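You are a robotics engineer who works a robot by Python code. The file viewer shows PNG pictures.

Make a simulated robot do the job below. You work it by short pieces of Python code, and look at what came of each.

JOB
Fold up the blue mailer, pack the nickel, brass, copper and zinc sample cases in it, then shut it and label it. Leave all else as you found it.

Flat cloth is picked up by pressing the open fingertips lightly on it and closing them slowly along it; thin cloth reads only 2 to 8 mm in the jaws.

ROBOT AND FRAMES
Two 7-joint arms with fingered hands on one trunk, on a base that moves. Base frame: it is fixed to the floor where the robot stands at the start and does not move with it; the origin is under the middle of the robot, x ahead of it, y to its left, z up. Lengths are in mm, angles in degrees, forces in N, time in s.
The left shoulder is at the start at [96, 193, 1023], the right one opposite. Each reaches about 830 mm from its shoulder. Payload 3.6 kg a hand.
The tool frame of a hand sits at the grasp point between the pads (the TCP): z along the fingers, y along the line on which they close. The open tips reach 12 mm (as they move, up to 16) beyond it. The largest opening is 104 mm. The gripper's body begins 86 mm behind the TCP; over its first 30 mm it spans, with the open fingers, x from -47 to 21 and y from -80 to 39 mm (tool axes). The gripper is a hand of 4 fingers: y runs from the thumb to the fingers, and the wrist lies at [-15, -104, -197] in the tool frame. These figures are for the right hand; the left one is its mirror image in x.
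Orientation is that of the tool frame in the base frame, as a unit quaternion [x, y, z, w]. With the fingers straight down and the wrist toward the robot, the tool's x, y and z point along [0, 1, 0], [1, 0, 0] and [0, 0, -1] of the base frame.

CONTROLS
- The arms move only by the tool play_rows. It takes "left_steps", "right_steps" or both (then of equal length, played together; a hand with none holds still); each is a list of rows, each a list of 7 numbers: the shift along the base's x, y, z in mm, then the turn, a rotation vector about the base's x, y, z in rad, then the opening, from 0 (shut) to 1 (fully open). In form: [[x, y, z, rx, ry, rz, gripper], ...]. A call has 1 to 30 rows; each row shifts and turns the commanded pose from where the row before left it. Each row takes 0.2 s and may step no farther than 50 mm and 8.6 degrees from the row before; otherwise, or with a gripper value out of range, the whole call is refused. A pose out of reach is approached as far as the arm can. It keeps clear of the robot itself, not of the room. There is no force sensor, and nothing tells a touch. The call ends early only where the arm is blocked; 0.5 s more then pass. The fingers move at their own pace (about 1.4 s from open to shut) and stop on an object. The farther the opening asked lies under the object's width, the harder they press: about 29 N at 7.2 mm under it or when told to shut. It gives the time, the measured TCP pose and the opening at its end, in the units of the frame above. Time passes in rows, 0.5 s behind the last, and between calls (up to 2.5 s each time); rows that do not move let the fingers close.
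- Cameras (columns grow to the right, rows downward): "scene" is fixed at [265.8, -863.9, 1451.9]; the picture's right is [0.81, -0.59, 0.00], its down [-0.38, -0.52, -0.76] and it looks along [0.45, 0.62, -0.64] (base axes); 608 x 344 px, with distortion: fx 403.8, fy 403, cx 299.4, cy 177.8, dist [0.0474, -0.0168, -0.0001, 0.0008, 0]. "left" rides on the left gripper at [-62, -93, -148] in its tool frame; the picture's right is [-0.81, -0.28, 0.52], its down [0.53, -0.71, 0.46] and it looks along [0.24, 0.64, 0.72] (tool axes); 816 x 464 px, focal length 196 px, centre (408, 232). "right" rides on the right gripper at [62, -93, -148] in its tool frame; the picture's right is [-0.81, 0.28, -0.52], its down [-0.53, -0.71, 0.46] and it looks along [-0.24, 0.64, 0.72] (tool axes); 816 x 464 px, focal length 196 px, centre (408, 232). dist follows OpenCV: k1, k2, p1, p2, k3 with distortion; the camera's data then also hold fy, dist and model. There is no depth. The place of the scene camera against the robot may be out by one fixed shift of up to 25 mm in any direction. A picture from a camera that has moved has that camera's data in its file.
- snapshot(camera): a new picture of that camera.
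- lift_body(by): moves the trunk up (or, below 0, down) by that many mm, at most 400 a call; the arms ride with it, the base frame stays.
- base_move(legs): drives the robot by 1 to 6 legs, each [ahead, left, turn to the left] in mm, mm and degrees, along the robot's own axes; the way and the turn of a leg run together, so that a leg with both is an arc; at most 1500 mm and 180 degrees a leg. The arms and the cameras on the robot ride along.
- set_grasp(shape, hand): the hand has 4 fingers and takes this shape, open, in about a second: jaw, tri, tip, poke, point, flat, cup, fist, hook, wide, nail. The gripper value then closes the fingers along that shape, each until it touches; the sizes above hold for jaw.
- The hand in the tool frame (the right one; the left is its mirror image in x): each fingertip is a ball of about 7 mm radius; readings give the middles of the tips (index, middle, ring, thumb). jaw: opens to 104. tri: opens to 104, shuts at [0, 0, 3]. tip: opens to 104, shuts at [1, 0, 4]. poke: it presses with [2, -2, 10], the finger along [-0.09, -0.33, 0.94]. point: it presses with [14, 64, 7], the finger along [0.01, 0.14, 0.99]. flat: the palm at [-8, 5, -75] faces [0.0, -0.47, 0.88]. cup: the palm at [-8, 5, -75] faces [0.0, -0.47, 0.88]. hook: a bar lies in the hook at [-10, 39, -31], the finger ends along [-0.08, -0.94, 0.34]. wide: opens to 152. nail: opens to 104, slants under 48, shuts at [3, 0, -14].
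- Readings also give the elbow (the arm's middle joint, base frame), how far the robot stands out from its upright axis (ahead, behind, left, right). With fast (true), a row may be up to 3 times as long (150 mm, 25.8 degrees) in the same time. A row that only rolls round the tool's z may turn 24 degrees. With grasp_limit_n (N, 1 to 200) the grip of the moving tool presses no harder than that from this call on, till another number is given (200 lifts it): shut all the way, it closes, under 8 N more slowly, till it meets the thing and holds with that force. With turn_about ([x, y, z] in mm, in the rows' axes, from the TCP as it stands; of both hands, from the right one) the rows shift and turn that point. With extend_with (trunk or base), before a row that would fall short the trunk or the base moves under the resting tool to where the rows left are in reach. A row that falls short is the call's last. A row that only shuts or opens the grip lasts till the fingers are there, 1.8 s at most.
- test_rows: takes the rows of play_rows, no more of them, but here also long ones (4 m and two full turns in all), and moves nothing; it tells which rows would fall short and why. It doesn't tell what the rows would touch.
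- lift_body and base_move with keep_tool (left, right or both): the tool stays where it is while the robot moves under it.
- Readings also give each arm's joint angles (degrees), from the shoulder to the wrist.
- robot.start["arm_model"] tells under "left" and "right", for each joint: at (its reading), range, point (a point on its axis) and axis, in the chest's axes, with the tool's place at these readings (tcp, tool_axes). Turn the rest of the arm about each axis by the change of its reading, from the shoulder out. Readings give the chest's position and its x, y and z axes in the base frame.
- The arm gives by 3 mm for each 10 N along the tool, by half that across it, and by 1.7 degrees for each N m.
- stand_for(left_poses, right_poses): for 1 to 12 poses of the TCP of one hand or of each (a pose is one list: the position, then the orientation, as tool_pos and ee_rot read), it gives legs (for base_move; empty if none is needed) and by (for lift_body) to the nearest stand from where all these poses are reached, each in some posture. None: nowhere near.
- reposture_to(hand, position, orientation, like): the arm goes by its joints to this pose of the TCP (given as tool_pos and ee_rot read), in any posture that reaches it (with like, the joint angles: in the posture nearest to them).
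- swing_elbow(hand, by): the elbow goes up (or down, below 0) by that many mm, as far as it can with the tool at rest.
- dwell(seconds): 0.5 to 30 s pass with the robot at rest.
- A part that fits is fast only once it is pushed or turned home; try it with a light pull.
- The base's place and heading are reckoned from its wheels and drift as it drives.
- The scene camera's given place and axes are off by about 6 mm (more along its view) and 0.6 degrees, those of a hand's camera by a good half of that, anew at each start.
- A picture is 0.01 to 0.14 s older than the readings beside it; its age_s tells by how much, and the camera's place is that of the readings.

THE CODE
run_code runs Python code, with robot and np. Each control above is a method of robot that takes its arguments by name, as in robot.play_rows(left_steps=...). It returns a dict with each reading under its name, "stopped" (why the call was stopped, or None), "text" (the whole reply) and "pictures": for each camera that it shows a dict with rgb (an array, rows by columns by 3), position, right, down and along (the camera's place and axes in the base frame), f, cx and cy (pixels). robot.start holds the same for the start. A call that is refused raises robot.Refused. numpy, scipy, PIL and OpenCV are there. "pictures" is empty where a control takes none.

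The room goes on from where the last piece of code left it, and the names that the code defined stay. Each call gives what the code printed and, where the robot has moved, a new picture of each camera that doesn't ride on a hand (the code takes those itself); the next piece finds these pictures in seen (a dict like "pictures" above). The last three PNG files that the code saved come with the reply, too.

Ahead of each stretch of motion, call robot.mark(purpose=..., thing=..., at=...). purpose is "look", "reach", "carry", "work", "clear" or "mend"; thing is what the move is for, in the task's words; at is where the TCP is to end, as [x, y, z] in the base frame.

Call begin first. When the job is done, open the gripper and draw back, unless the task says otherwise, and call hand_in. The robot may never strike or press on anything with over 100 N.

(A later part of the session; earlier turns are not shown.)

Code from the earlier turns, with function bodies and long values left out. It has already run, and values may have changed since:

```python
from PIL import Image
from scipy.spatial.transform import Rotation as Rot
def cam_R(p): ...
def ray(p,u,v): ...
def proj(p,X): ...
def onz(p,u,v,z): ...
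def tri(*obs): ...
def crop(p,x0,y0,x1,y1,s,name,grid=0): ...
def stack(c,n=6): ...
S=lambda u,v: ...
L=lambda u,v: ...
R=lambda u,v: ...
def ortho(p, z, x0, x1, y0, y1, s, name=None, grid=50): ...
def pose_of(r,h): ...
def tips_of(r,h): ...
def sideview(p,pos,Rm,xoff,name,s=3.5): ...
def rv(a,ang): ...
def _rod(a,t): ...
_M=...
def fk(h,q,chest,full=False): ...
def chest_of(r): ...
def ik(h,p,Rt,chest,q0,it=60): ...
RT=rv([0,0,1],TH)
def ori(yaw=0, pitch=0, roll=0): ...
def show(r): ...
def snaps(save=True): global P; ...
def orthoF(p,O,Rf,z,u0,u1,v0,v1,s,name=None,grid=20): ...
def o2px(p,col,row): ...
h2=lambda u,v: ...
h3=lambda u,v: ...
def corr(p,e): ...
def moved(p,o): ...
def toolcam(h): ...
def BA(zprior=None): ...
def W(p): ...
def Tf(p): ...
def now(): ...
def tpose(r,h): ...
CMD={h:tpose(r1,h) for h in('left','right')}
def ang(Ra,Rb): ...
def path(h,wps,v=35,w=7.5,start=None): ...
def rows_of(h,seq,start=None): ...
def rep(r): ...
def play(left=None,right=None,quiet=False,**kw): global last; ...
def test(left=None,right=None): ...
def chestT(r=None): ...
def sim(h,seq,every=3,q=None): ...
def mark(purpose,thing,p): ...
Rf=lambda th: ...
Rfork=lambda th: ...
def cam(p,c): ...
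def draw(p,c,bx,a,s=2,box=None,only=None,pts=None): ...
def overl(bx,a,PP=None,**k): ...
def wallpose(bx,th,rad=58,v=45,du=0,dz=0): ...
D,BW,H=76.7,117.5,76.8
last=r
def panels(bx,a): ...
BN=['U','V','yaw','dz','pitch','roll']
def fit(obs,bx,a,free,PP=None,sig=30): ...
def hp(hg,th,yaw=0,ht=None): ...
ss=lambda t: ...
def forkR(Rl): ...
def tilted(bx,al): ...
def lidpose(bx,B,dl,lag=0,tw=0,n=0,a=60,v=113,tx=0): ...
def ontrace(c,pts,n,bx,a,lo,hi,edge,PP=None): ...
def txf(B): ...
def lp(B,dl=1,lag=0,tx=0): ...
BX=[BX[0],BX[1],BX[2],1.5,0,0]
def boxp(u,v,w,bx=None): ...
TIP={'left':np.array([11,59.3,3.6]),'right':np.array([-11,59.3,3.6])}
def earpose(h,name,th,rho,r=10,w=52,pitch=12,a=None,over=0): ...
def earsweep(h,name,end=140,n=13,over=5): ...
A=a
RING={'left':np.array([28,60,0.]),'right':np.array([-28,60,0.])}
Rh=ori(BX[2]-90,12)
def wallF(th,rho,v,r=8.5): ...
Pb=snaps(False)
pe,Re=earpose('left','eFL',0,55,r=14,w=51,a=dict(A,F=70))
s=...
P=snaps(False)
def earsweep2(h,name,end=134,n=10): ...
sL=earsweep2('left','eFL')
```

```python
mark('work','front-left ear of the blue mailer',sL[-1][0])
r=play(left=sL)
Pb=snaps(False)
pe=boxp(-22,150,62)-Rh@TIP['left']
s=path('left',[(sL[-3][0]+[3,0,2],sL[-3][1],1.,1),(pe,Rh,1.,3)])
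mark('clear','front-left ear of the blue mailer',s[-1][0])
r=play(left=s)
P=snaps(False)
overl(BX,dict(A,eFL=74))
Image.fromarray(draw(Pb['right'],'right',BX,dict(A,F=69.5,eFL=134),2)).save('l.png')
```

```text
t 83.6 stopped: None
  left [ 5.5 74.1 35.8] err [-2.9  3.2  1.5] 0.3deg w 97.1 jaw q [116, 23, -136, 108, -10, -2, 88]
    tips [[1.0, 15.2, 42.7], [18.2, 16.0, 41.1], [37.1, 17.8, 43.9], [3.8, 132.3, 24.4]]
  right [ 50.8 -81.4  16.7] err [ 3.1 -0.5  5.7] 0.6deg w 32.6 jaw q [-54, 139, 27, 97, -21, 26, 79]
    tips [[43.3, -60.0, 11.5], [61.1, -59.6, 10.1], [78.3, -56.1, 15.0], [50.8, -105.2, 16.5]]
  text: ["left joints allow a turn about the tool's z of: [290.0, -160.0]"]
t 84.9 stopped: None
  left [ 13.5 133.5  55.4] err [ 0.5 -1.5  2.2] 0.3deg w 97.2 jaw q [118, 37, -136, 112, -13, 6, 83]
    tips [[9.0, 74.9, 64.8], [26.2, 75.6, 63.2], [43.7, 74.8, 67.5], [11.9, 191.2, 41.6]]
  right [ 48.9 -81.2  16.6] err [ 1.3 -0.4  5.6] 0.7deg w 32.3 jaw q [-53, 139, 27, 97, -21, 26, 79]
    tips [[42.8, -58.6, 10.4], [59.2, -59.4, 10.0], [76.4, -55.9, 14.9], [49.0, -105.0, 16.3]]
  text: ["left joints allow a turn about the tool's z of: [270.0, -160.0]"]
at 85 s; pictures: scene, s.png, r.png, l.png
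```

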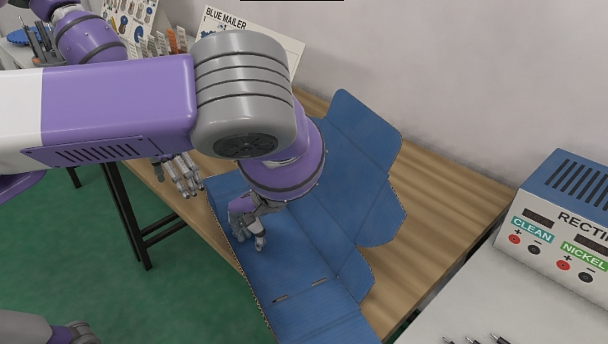

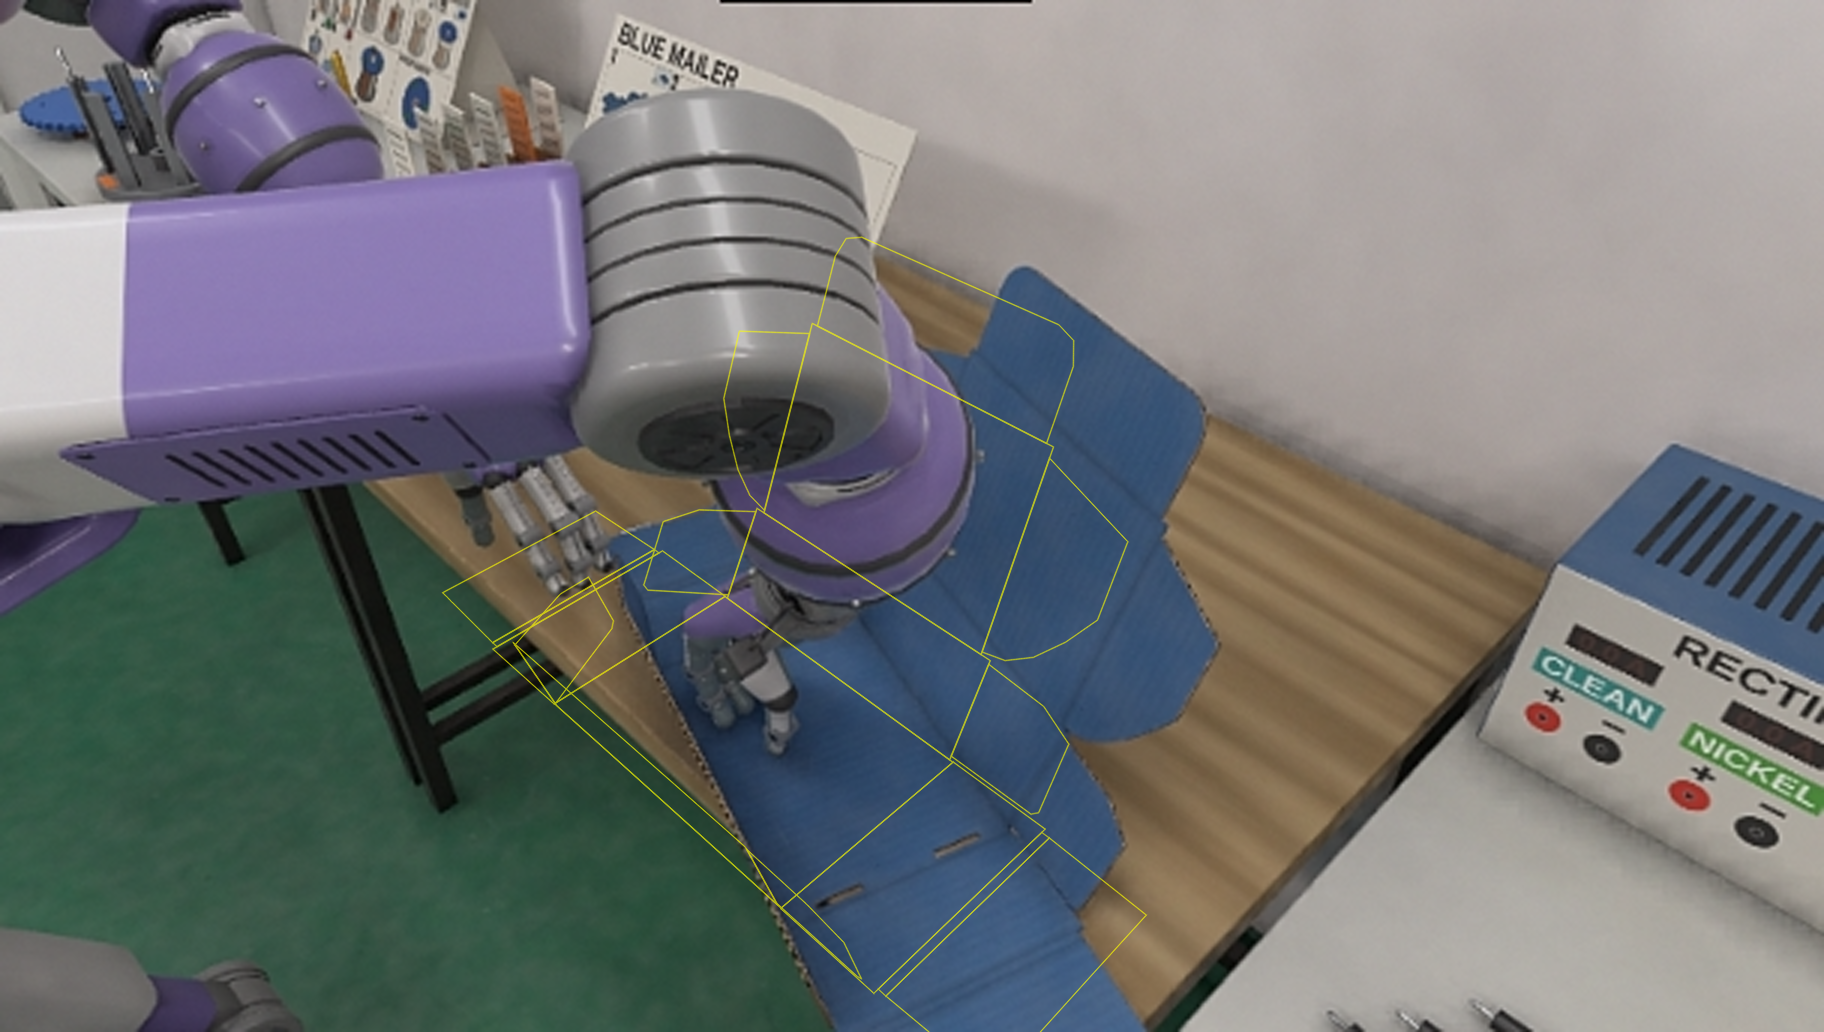

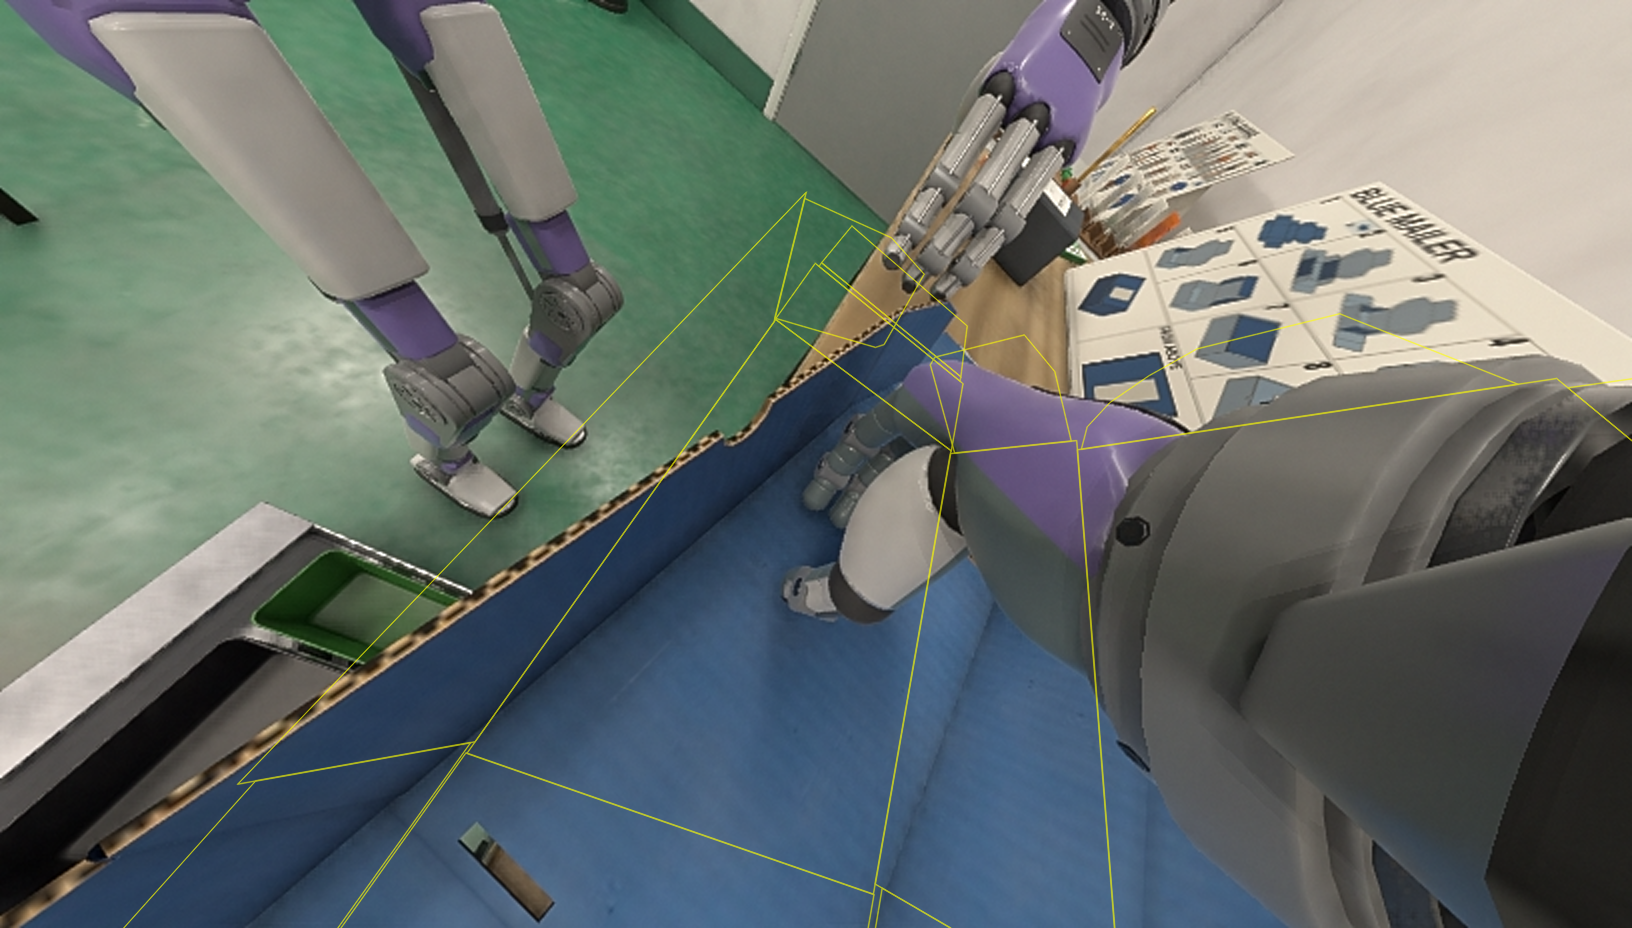

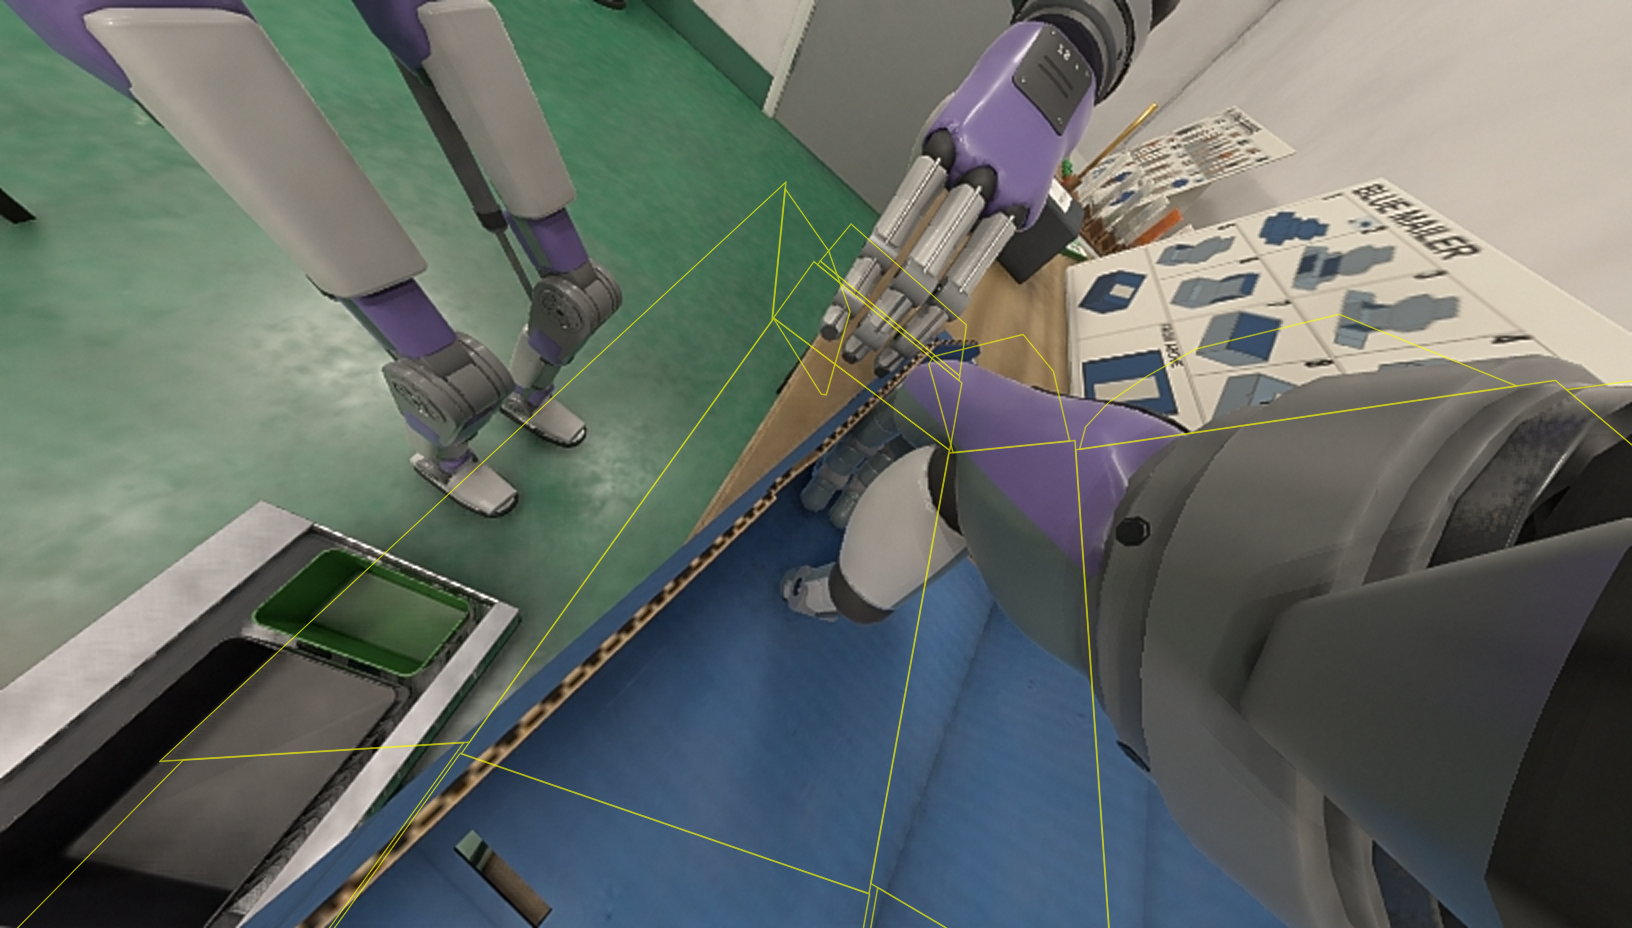

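```python
obs=[('scene','base',(-40.2,-111.5),(840,896)),('scene','base',(40.2,-111.5),(957,845)),('scene','eBR',3,(1122,843)),('scene','wR',5,(1218,645)),('scene','lid',3,(1166,526)),
     ('right','base',(-40.2,-111.5),(505,872)),('right','F',3,(97,853)),('right','F',(-76.8,0),(745,421))]
b,a=fit(obs,[60,-80,-20,1.5,0,0],dict(A,eFL=20),['U','V','yaw','B','lid','F'] if 'U' in BN else BN[:3]+['B','lid','F'])
overl(b,a)
Image.fromarray(draw(Pb['right'],'right',b,dict(a,F=100,eFL=40),2)).save('l.png')
```

```text
fit [79.3, -116.8, -17.0, 1.5, 0.0, 0.0] {'F': 76.9, 'B': 61.6, 'lid': 6.2, 'oL': -0.0, 'wL': 0, 'eBL': 74.2, 'eFL': 20} res [0.9, 0.8, 1.4, 1.1, 0.7, 2.6, 0.3, 3.0]
at 85 s; pictures: s.png, r.png, l.png
```

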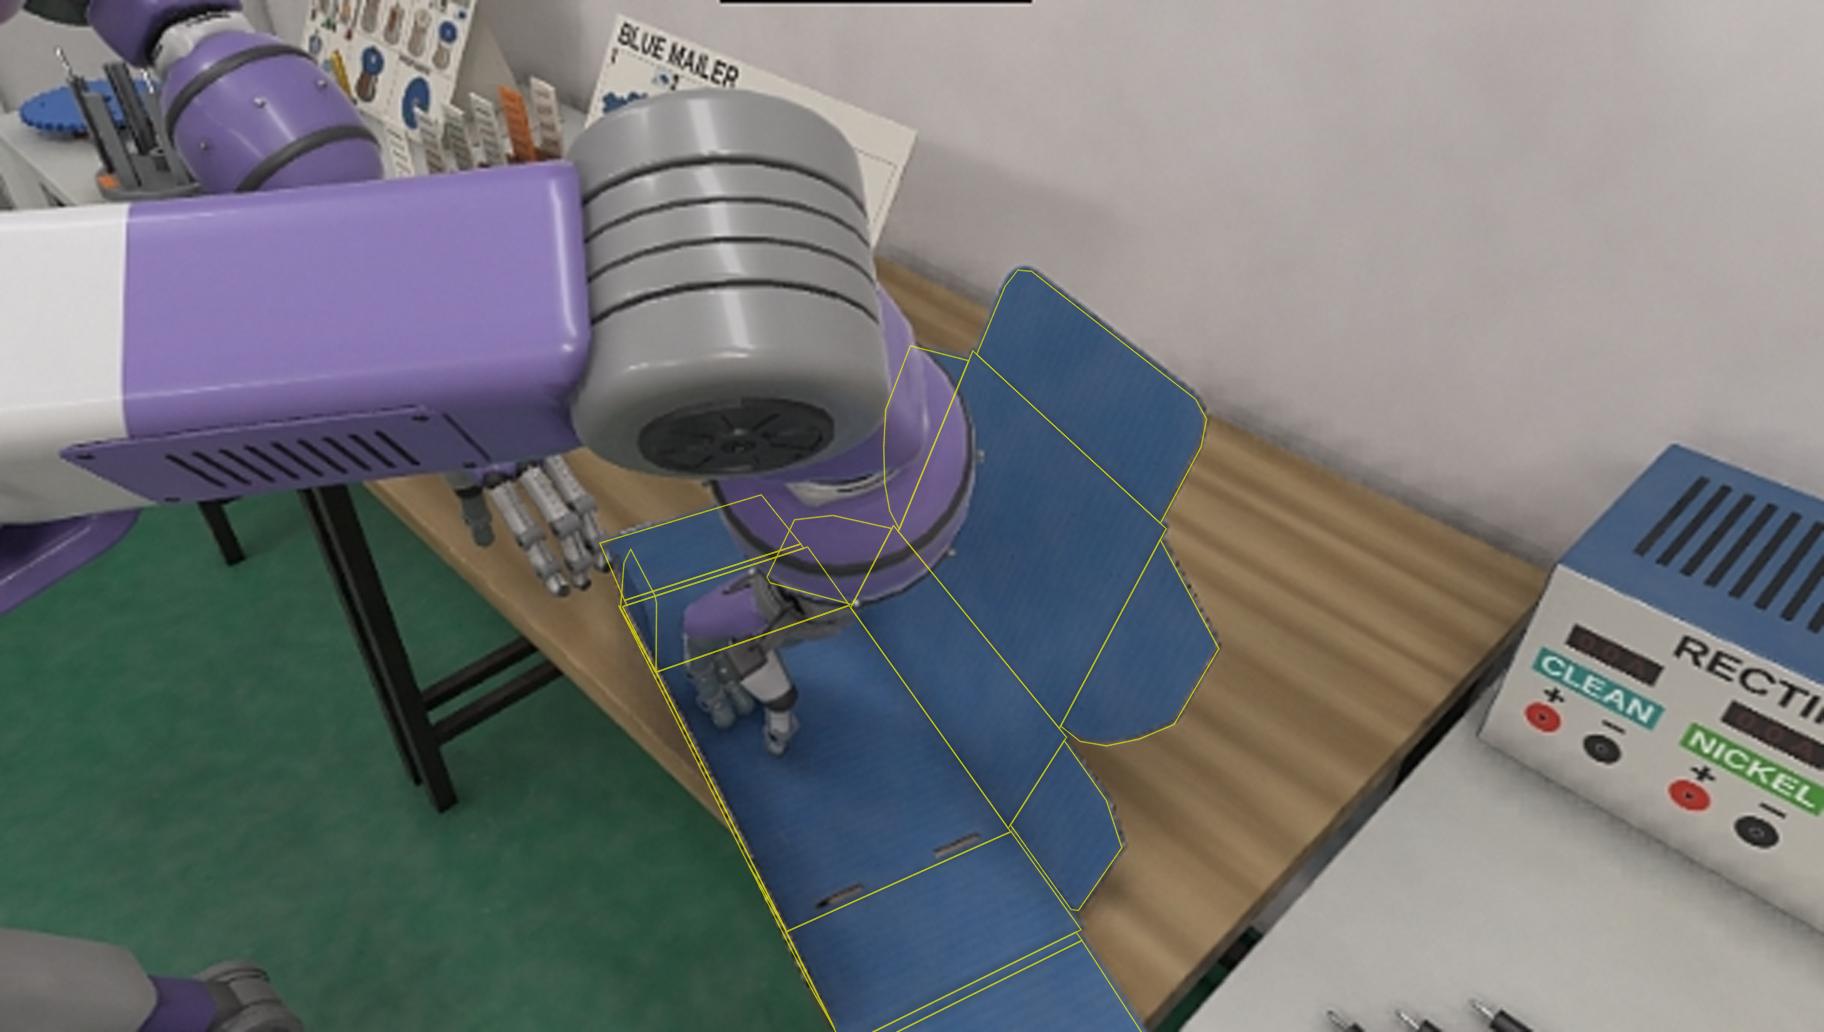

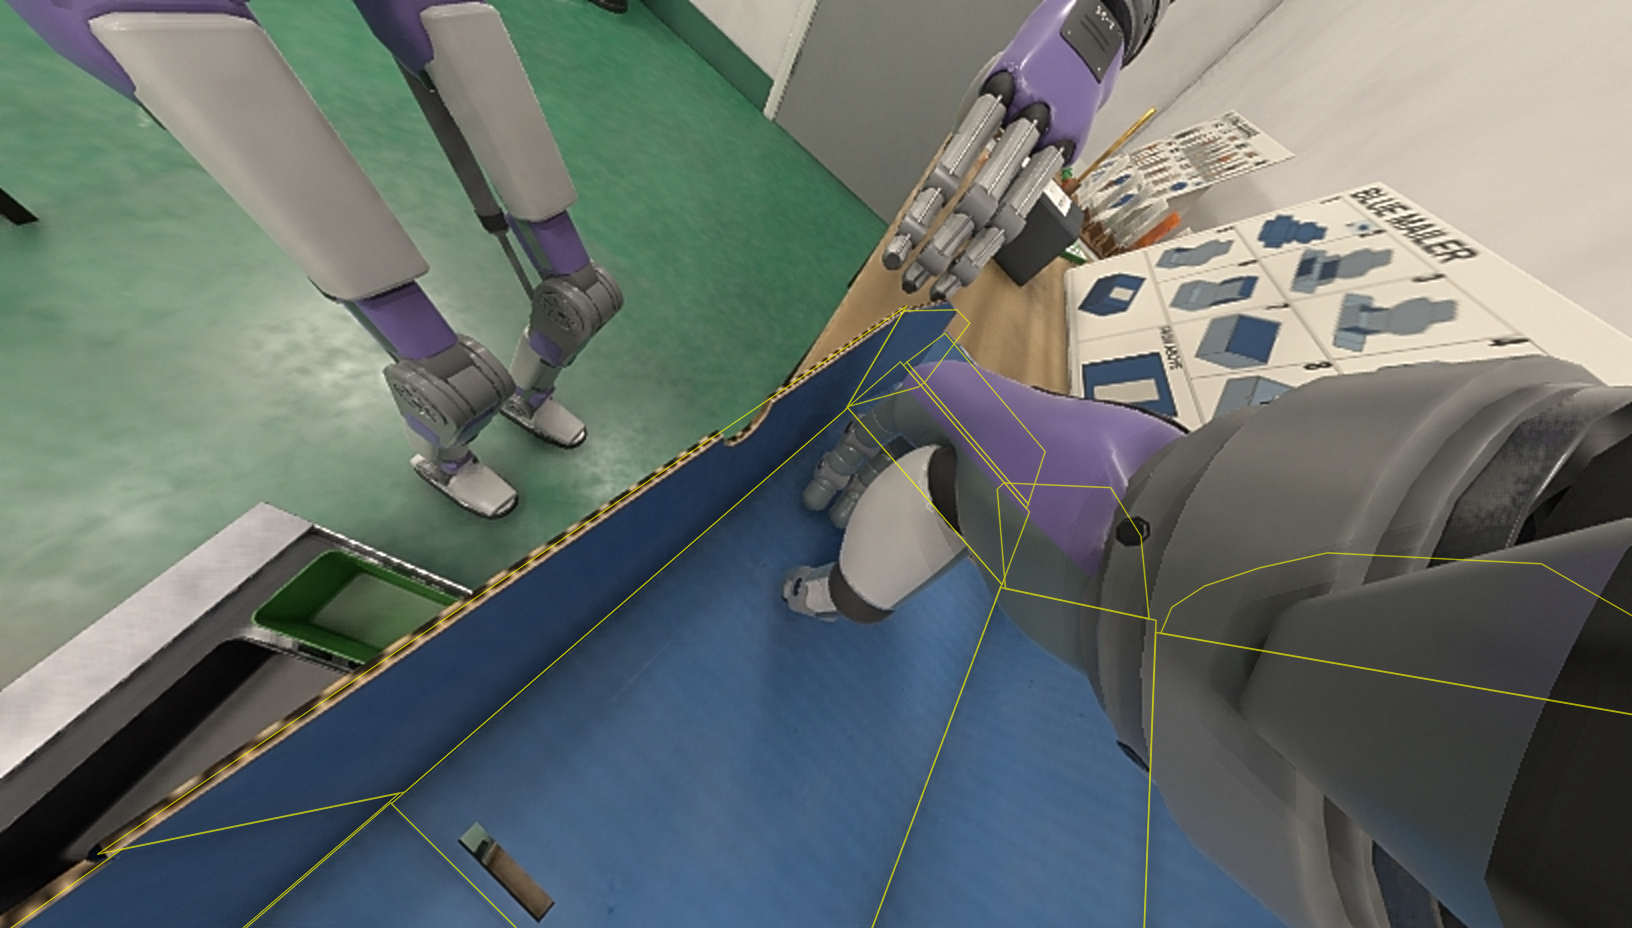

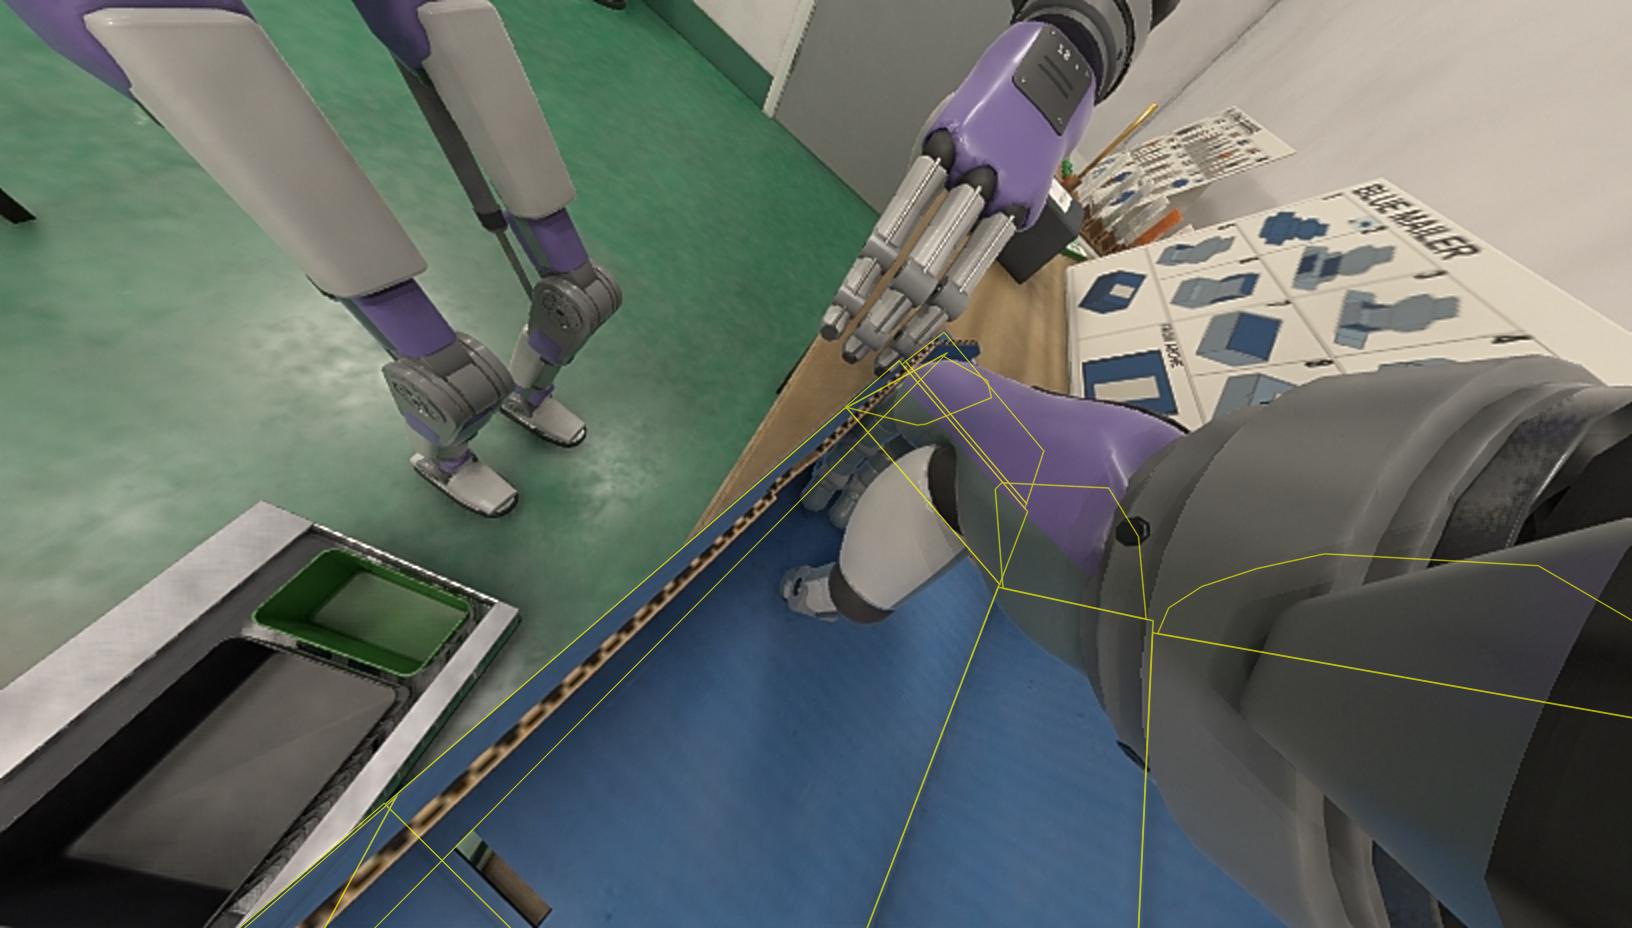

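```python
BX=b; A=dict(a,eFL=15)
CMD['right']=(tpose(last,'right')[0]*[0,0,1]+CMD['right'][0]*[1,1,0],CMD['right'][1]) if False else CMD['right']
def fwall(v,h,bx=None,F=None):
    t=np.radians(F or A['F']); return boxp(-D-h*np.cos(t),v,3+h*np.sin(t),bx)
pp=fwall(70,50); Rp=ori(BX[2],8)
sR=path('right',[([52,-78,50],ori(70,-3),0.35),([45,-55,103],ori(25,3),0.5),(pp+[-4,1,52],ori(-8,7),0.55),(pp,Rp,0.35,4)],v=30,w=8)
BT=[60,-85,4,1.5,0,0]
RhL=ori(BT[2]-90,5,15)
pl=boxp(-135,178,30,BT)-RhL@RING['left']
sL=path('left',[([-25,150,56],Rh,1.),(pl,RhL,1.,7)])
print(len(sR),len(sL),pp,pl); test(left=sL,right=sR)
q=sim('right',sR,3)
```

```text
18 9 [ 15.63457292 -24.07943977  51.70500405] [-118.19324248  140.25865656   17.55129894]
TEST: right hand would fall short: row 18 (row 18: joint 1, 2 at its end (1 is at the shoulder); short by 4.0 mm and 1.0 degrees; another posture of the arm reaches the last pose; with extend_with the robot looks for a place from which the rows are in reach)
left fingertips at the last pose, as now bent (base frame): [[315.0, -224.0, 819.0], [331.0, -220.0, 822.0], [345.0, -217.0, 830.0], [294.0, -107.0, 811.0]]
right fingertips at the last pose, as now bent (base frame): [[488.0, -304.0, 850.0], [484.0, -321.0, 850.0], [483.0, -338.0, 854.0], [440.0, -304.0, 845.0]]
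   right 0 [ 50. -80.  25.] [-52, 138, 27, 100, -22, 21, 86] e 0 0 mg 9 el [ -83. -275.  461.] wr [  56. -168.  231.]
   right 3 [ 52. -76.  61.] [-41, 135, 19, 112, -14, 5, 97] e 0 0 mg 12 el [-104. -288.  496.] wr [  19. -169.  262.]
   right 6 [ 49. -65.  94.] [-36, 130, 20, 125, 13, -18, 87] e 0 0 mg 17 el [-128. -305.  507.] wr [ -26. -144.  289.]
   right 9 [ 40. -49. 103.] [-45, 126, 32, 135, 15, -46, 99] e 0 0 mg 9 el [-130. -316.  475.] wr [-66. -99. 293.]
   right 12 [ 15. -26. 104.] [-55, 137, 40, 143, 17, -77, 121] e 0 0 mg 1 el [ -81. -275.  450.] wr [-111.  -37.  288.]
   right 15 [ 12. -23.  87.] [-62, 143, 44, 141, 20, -89, 132] e 0 0 mg 3 el [ -58. -247.  424.] wr [-117.  -10.  269.]
   right 17 [ 16. -24.  52.] [-66, 147, 42, 135, 19, -90, 139] e 10 1 mg 0 el [ -47. -229.  405.] wr [-110.   -3.  236.]
at 87 s; pictures: scene
```

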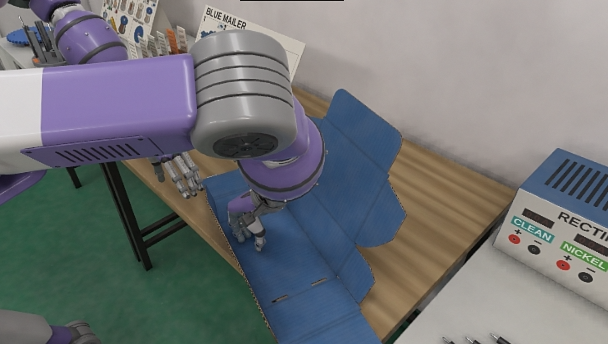

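```python
print(_M['right']['rg'].round().tolist())
def manifold(h,p,Rt,q0,ch=None,step=6,n=40,sgn=1):
    ch=chestT() if ch is None else ch
    m=_M[h]; lo,hi=m['rg'].T; q=np.array(q0,float); out=[]; prev=None
    for k in range(n):
        for it in range(6):
            pp_,RR,pts,axs=fk(h,q,ch,True)
            e=np.r_[(p-pp_)/300,Rot.from_matrix(Rt@RR.T).as_rotvec()]
            J=np.vstack([np.cross(axs,pp_-pts).T/300,axs.T]); q=q+np.degrees(np.linalg.pinv(J,1e-3)@e)
        mg=np.min(np.minimum(q-lo,hi-q)); out.append((q.copy(),mg,pts[3].copy()))
        if mg<-15: break
        nv=np.linalg.svd(J)[2][-1]
        if prev is None: nv=nv*sgn*np.sign(nv[1])
        elif nv@prev<0: nv=-nv
        prev=nv; q=q+nv*step
    return out
for sg in (1,-1):
    for q,mg,el in manifold('right',*CMD['right'],last['right_joint angles'],step=8,n=45,sgn=sg)[::3]: print(sg,q.round().astype(int).tolist(),round(mg),el.round())
```

```text
[[-66.0, 170.0], [-23.0, 147.0], [-147.0, 147.0], [2.0, 144.0], [-164.0, 164.0], [-115.0, 115.0], [-172.0, 172.0]]
1 [-54, 140, 27, 97, -21, 25, 79] 7 [ -73. -265.  452.]
1 [-52, 145, 20, 97, -4, 24, 66] 2 [ -61. -246.  466.]
1 [-50, 150, 14, 97, 14, 24, 51] -3 [ -49. -225.  477.]
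1 [-48, 156, 8, 97, 32, 27, 38] -9 [ -38. -199.  486.]
1 [-48, 163, 1, 97, 49, 32, 26] -16 [ -27. -166.  493.]
-1 [-54, 140, 27, 97, -21, 25, 79] 7 [ -73. -265.  452.]
-1 [-59, 135, 36, 97, -38, 28, 92] 7 [ -87. -283.  433.]
-1 [-65, 130, 48, 97, -53, 33, 102] 1 [-105. -300.  409.]
-1 [-75, 126, 63, 97, -65, 40, 109] -9 [-123. -313.  380.]
at 87 s; pictures: none, as the robot has not moved
```

```python
def allik(h,p,Rt,ch=None,n=40,seed=0):
    ch=chestT() if ch is None else ch; rs=np.random.RandomState(seed); lo,hi=_M[h]['rg'].T; out=[]
    for i in range(n):
        q,e,er,mg,pts=ik(h,p,Rt,ch,lo+(hi-lo)*rs.uniform(.15,.85,7))
        if e<1 and er<.5 and not any(np.abs(q-o[0]).max()<25 for o in out): out.append((q,mg,pts[3]))
    return sorted(out,key=lambda o:-o[1])
print(chestT())
pe=fwall(70,50,BT)
poses={'pre':(pp+[-4,1,80],ori(-12,-8)),'pinch':(pp,ori(-17,0)),'end':(pe,ori(12,0)),'hold':(boxp(-31,-25,34,BT),ori(14,-22))}
for k,(p,Rm) in poses.items():
    print(k,p.round())
    for q,mg,el in allik('right',p,Rm)[:4]: print('   ',q.round().astype(int).tolist(),round(mg),el.round())
```

```text
(array([-330.726408  ,  123.24245636,  430.5       ]), array([[ 9.19979453e-01,  2.10089286e-02,  3.91295706e-01],
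       [-1.91813762e-02,  9.99812655e-01, -8.34506697e-03],
       [-3.91400000e-01,  2.00000000e-04,  9.20200000e-01]]))
pre [ 12. -23. 132.]
    [-46, 137, 47, 139, 49, -71, 117] 5 [ -85. -270.  490.]
    [106, 52, -101, 139, -135, 87, -79] 5 [-111. -304.  389.]
    [92, 53, -87, 139, 43, -93, 95] 5 [-123. -306.  350.]
pinch [ 16. -24.  52.]
    [17, 8, -19, 133, -16, -94, 32] 11 [-325. -103.  111.]
    [31, 32, -39, 133, -3, -99, 61] 11 [-261. -220.  153.]
    [67, 49, -81, 133, 14, -95, 95] 11 [-160. -288.  262.]
    [96, 46, -113, 133, -158, 89, -65] 6 [ -99. -281.  344.]
end [-33. -21.  52.]
    [-60, 136, 32, 142, 6, -66, 116] 2 [ -85. -281.  427.]
    [10, 27, -18, 142, 9, -82, 21] 2 [-358. -204.  143.]
    [51, 60, -69, 142, 11, -74, 67] 2 [-230. -329.  270.]
hold [  31. -112.   34.]
    [90, 63, -94, 115, -122, 61, -135] 29 [-168. -337.  354.]
    [55, 57, -51, 115, 51, -77, 33] 29 [-206. -322.  273.]
    [36, 39, -20, 115, 39, -94, 16] 21 [-239. -258.  185.]
    [-49, 133, 31, 115, 62, -35, 65] 14 [-102. -293.  468.]
at 87 s; pictures: none, as the robot has not moved
```

```python
sR=path('right',[([52,-82,60],ori(80,-6),0.35),([60,-100,150],ori(50,-8),0.55)],v=35,w=8)
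mark('clear','blue mailer',sR[-1][0]); r=play(right=sR)
mark('mend','blue mailer: step back for room to pull it straight',sR[-1][0]+[-90,0,0])
r=robot.base_move(legs=[[-90,5,0]]); last=r
for h in('left','right'): CMD[h]=tpose(r,h)
rep(r); print(chestT()[0], r['text'].split('\n')[-6:])
q0=np.array(r['right_joint angles']); ch=chestT()
pre=(pp+[-4,1,70],ori(-12,0))
for q,mg,el in allik('right',*pre):
    tr=np.array([fk('right',q0+(q-q0)*t,ch,True)[0] for t in np.linspace(0,1,9)])
    print(q.round().astype(int).tolist(),round(mg),el.round(),'\n     ',tr.round().astype(int).tolist())
```

```text
t 88.7 stopped: None
  left [ 14.  133.6  55.5] err [ 1.  -1.3  2.3] 0.2deg w 97.2 jaw q [118, 37, -136, 112, -13, 6, 83]
    tips [[9.5, 75.1, 65.0], [26.6, 75.8, 63.4], [42.6, 75.9, 67.8], [12.3, 191.3, 41.5]]
  right [  59.6 -100.2  148.9] err [-0.4 -0.2 -1.1] 0.2deg w 56.4 jaw q [-18, 146, 4, 119, -3, 7, 109]
    tips [[77.7, -70.4, 140.7], [90.8, -80.8, 139.4], [104.1, -91.0, 143.9], [37.8, -128.9, 150.2]]
  text: ["right joints allow a turn about the tool's z of: [0.0, -130.0]"]
t 90.2 stopped: None
  left [-74. 141.  55.] err [0. 0. 0.] 0.0deg w 97.2 jaw q [118, 37, -136, 112, -13, 6, 83]
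    tips [[-78.5, 82.5, 64.5], [-61.4, 83.2, 62.9], [-45.4, 83.3, 67.4], [-75.7, 198.7, 41.0]]
  right [-29.6 -94.6 149.7] err [0. 0. 0.] 0.0deg w 56.4 jaw q [-18, 146, 5, 119, -3, 7, 109]
    tips [[-11.6, -64.8, 141.5], [1.6, -75.2, 140.3], [15.0, -85.3, 144.8], [-51.4, -123.3, 150.9]]
[-416.21002108  130.48137166  430.6       ] ['right_elbow: [268.1, -554.9, 1398.0]', 'trunk travel left (down, up): [-451.0, 85.0]', 'robot x, y, heading: [-20.7, -221.9, 7.4]', 'stands out: [501.0, 260.0, 439.0, 438.0]', 'chest position: [13.9, -218.6, 1230.0]', 'chest axes: [[0.9125, 0.119, -0.3914], [-0.1293, 0.9916, -0.0001], [0.3881, 0.0507, 0.9202]]']
[104, 49, -102, 125, -143, 80, -84] 19 [-183. -284.  383.] 
      [[-29, -93, 150], [-43, -188, 177], [-70, -238, 172], [-88, -237, 145], [-91, -195, 113], [-84, -131, 89], [-70, -72, 78], [-41, -36, 84], [12, -23, 122]]
[79, 48, -72, 125, 30, -91, 81] 19 [-212. -280.  302.] 
      [[-29, -93, 150], [15, -179, 191], [25, -255, 210], [18, -300, 199], [10, -303, 166], [12, -263, 128], [18, -189, 105], [20, -102, 103], [12, -23, 122]]
[52, 33, -39, 125, 16, -101, 56] 14 [-256. -222.  196.] 
      [[-29, -93, 150], [22, -162, 184], [42, -230, 204], [41, -280, 199], [32, -297, 172], [25, -273, 136], [23, -211, 108], [22, -122, 101], [12, -23, 122]]
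[38, 9, -16, 125, -5, -104, 26] 11 [-296. -103.  131.] 
      [[-29, -93, 150], [26, -153, 183], [53, -218, 204], [56, -271, 204], [45, -296, 181], [33, -282, 144], [26, -225, 111], [22, -133, 99], [12, -23, 122]]
[-51, 140, 49, 125, 42, -67, 113] 7 [-157. -251.  475.] 
      [[-29, -93, 150], [-7, -63, 146], [11, -40, 144], [25, -24, 142], [33, -14, 139], [37, -10, 136], [34, -11, 131], [26, -16, 126], [12, -23, 122]]
at 90 s; pictures: scene
```

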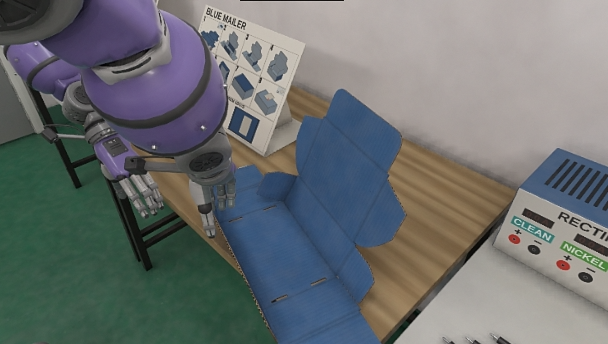

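```python
def repost(h,p,Rm,like=None):
    global last
    kw={} if like is None else {'like':[float(x) for x in like]}
    r=robot.reposture_to(hand=h,position=[float(x) for x in W(p)],orientation=[float(x) for x in Rot.from_matrix(RT@Rm).as_quat()],**kw)
    last=r; CMD[h]=(np.array(p,float),Rm)
    if r['stopped']: CMD[h]=tpose(r,h)
    rep(r); return r
pre=(pp+[-8,1,80],ori(-12,-4))
mark('reach','front wall of the blue mailer',pre[0])
r=repost('right',*pre,like=[65,40,-55,125,22,-97,68])
P=snaps(False); overl(BX,A)
```

```text
t 94.5 stopped: None
  left [-73.8 140.9  54.5] err [ 0.2 -0.1 -0.5] 0.1deg w 97.2 jaw q [118, 37, -136, 111, -13, 6, 83]
    tips [[-78.3, 82.3, 64.0], [-61.2, 83.1, 62.4], [-45.2, 83.2, 66.8], [-75.5, 198.5, 40.5]]
  right [  7.1 -23.3 132.5] err [-0.6 -0.2  0.8] 0.3deg w 56.5 jaw q [64, 41, -50, 124, 29, -100, 66]
    tips [[42.3, -25.2, 126.8], [40.2, -41.0, 126.5], [36.6, -58.2, 130.0], [-28.5, -17.7, 131.1]]
at 95 s; pictures: scene, s.png, l.png, r.png
```

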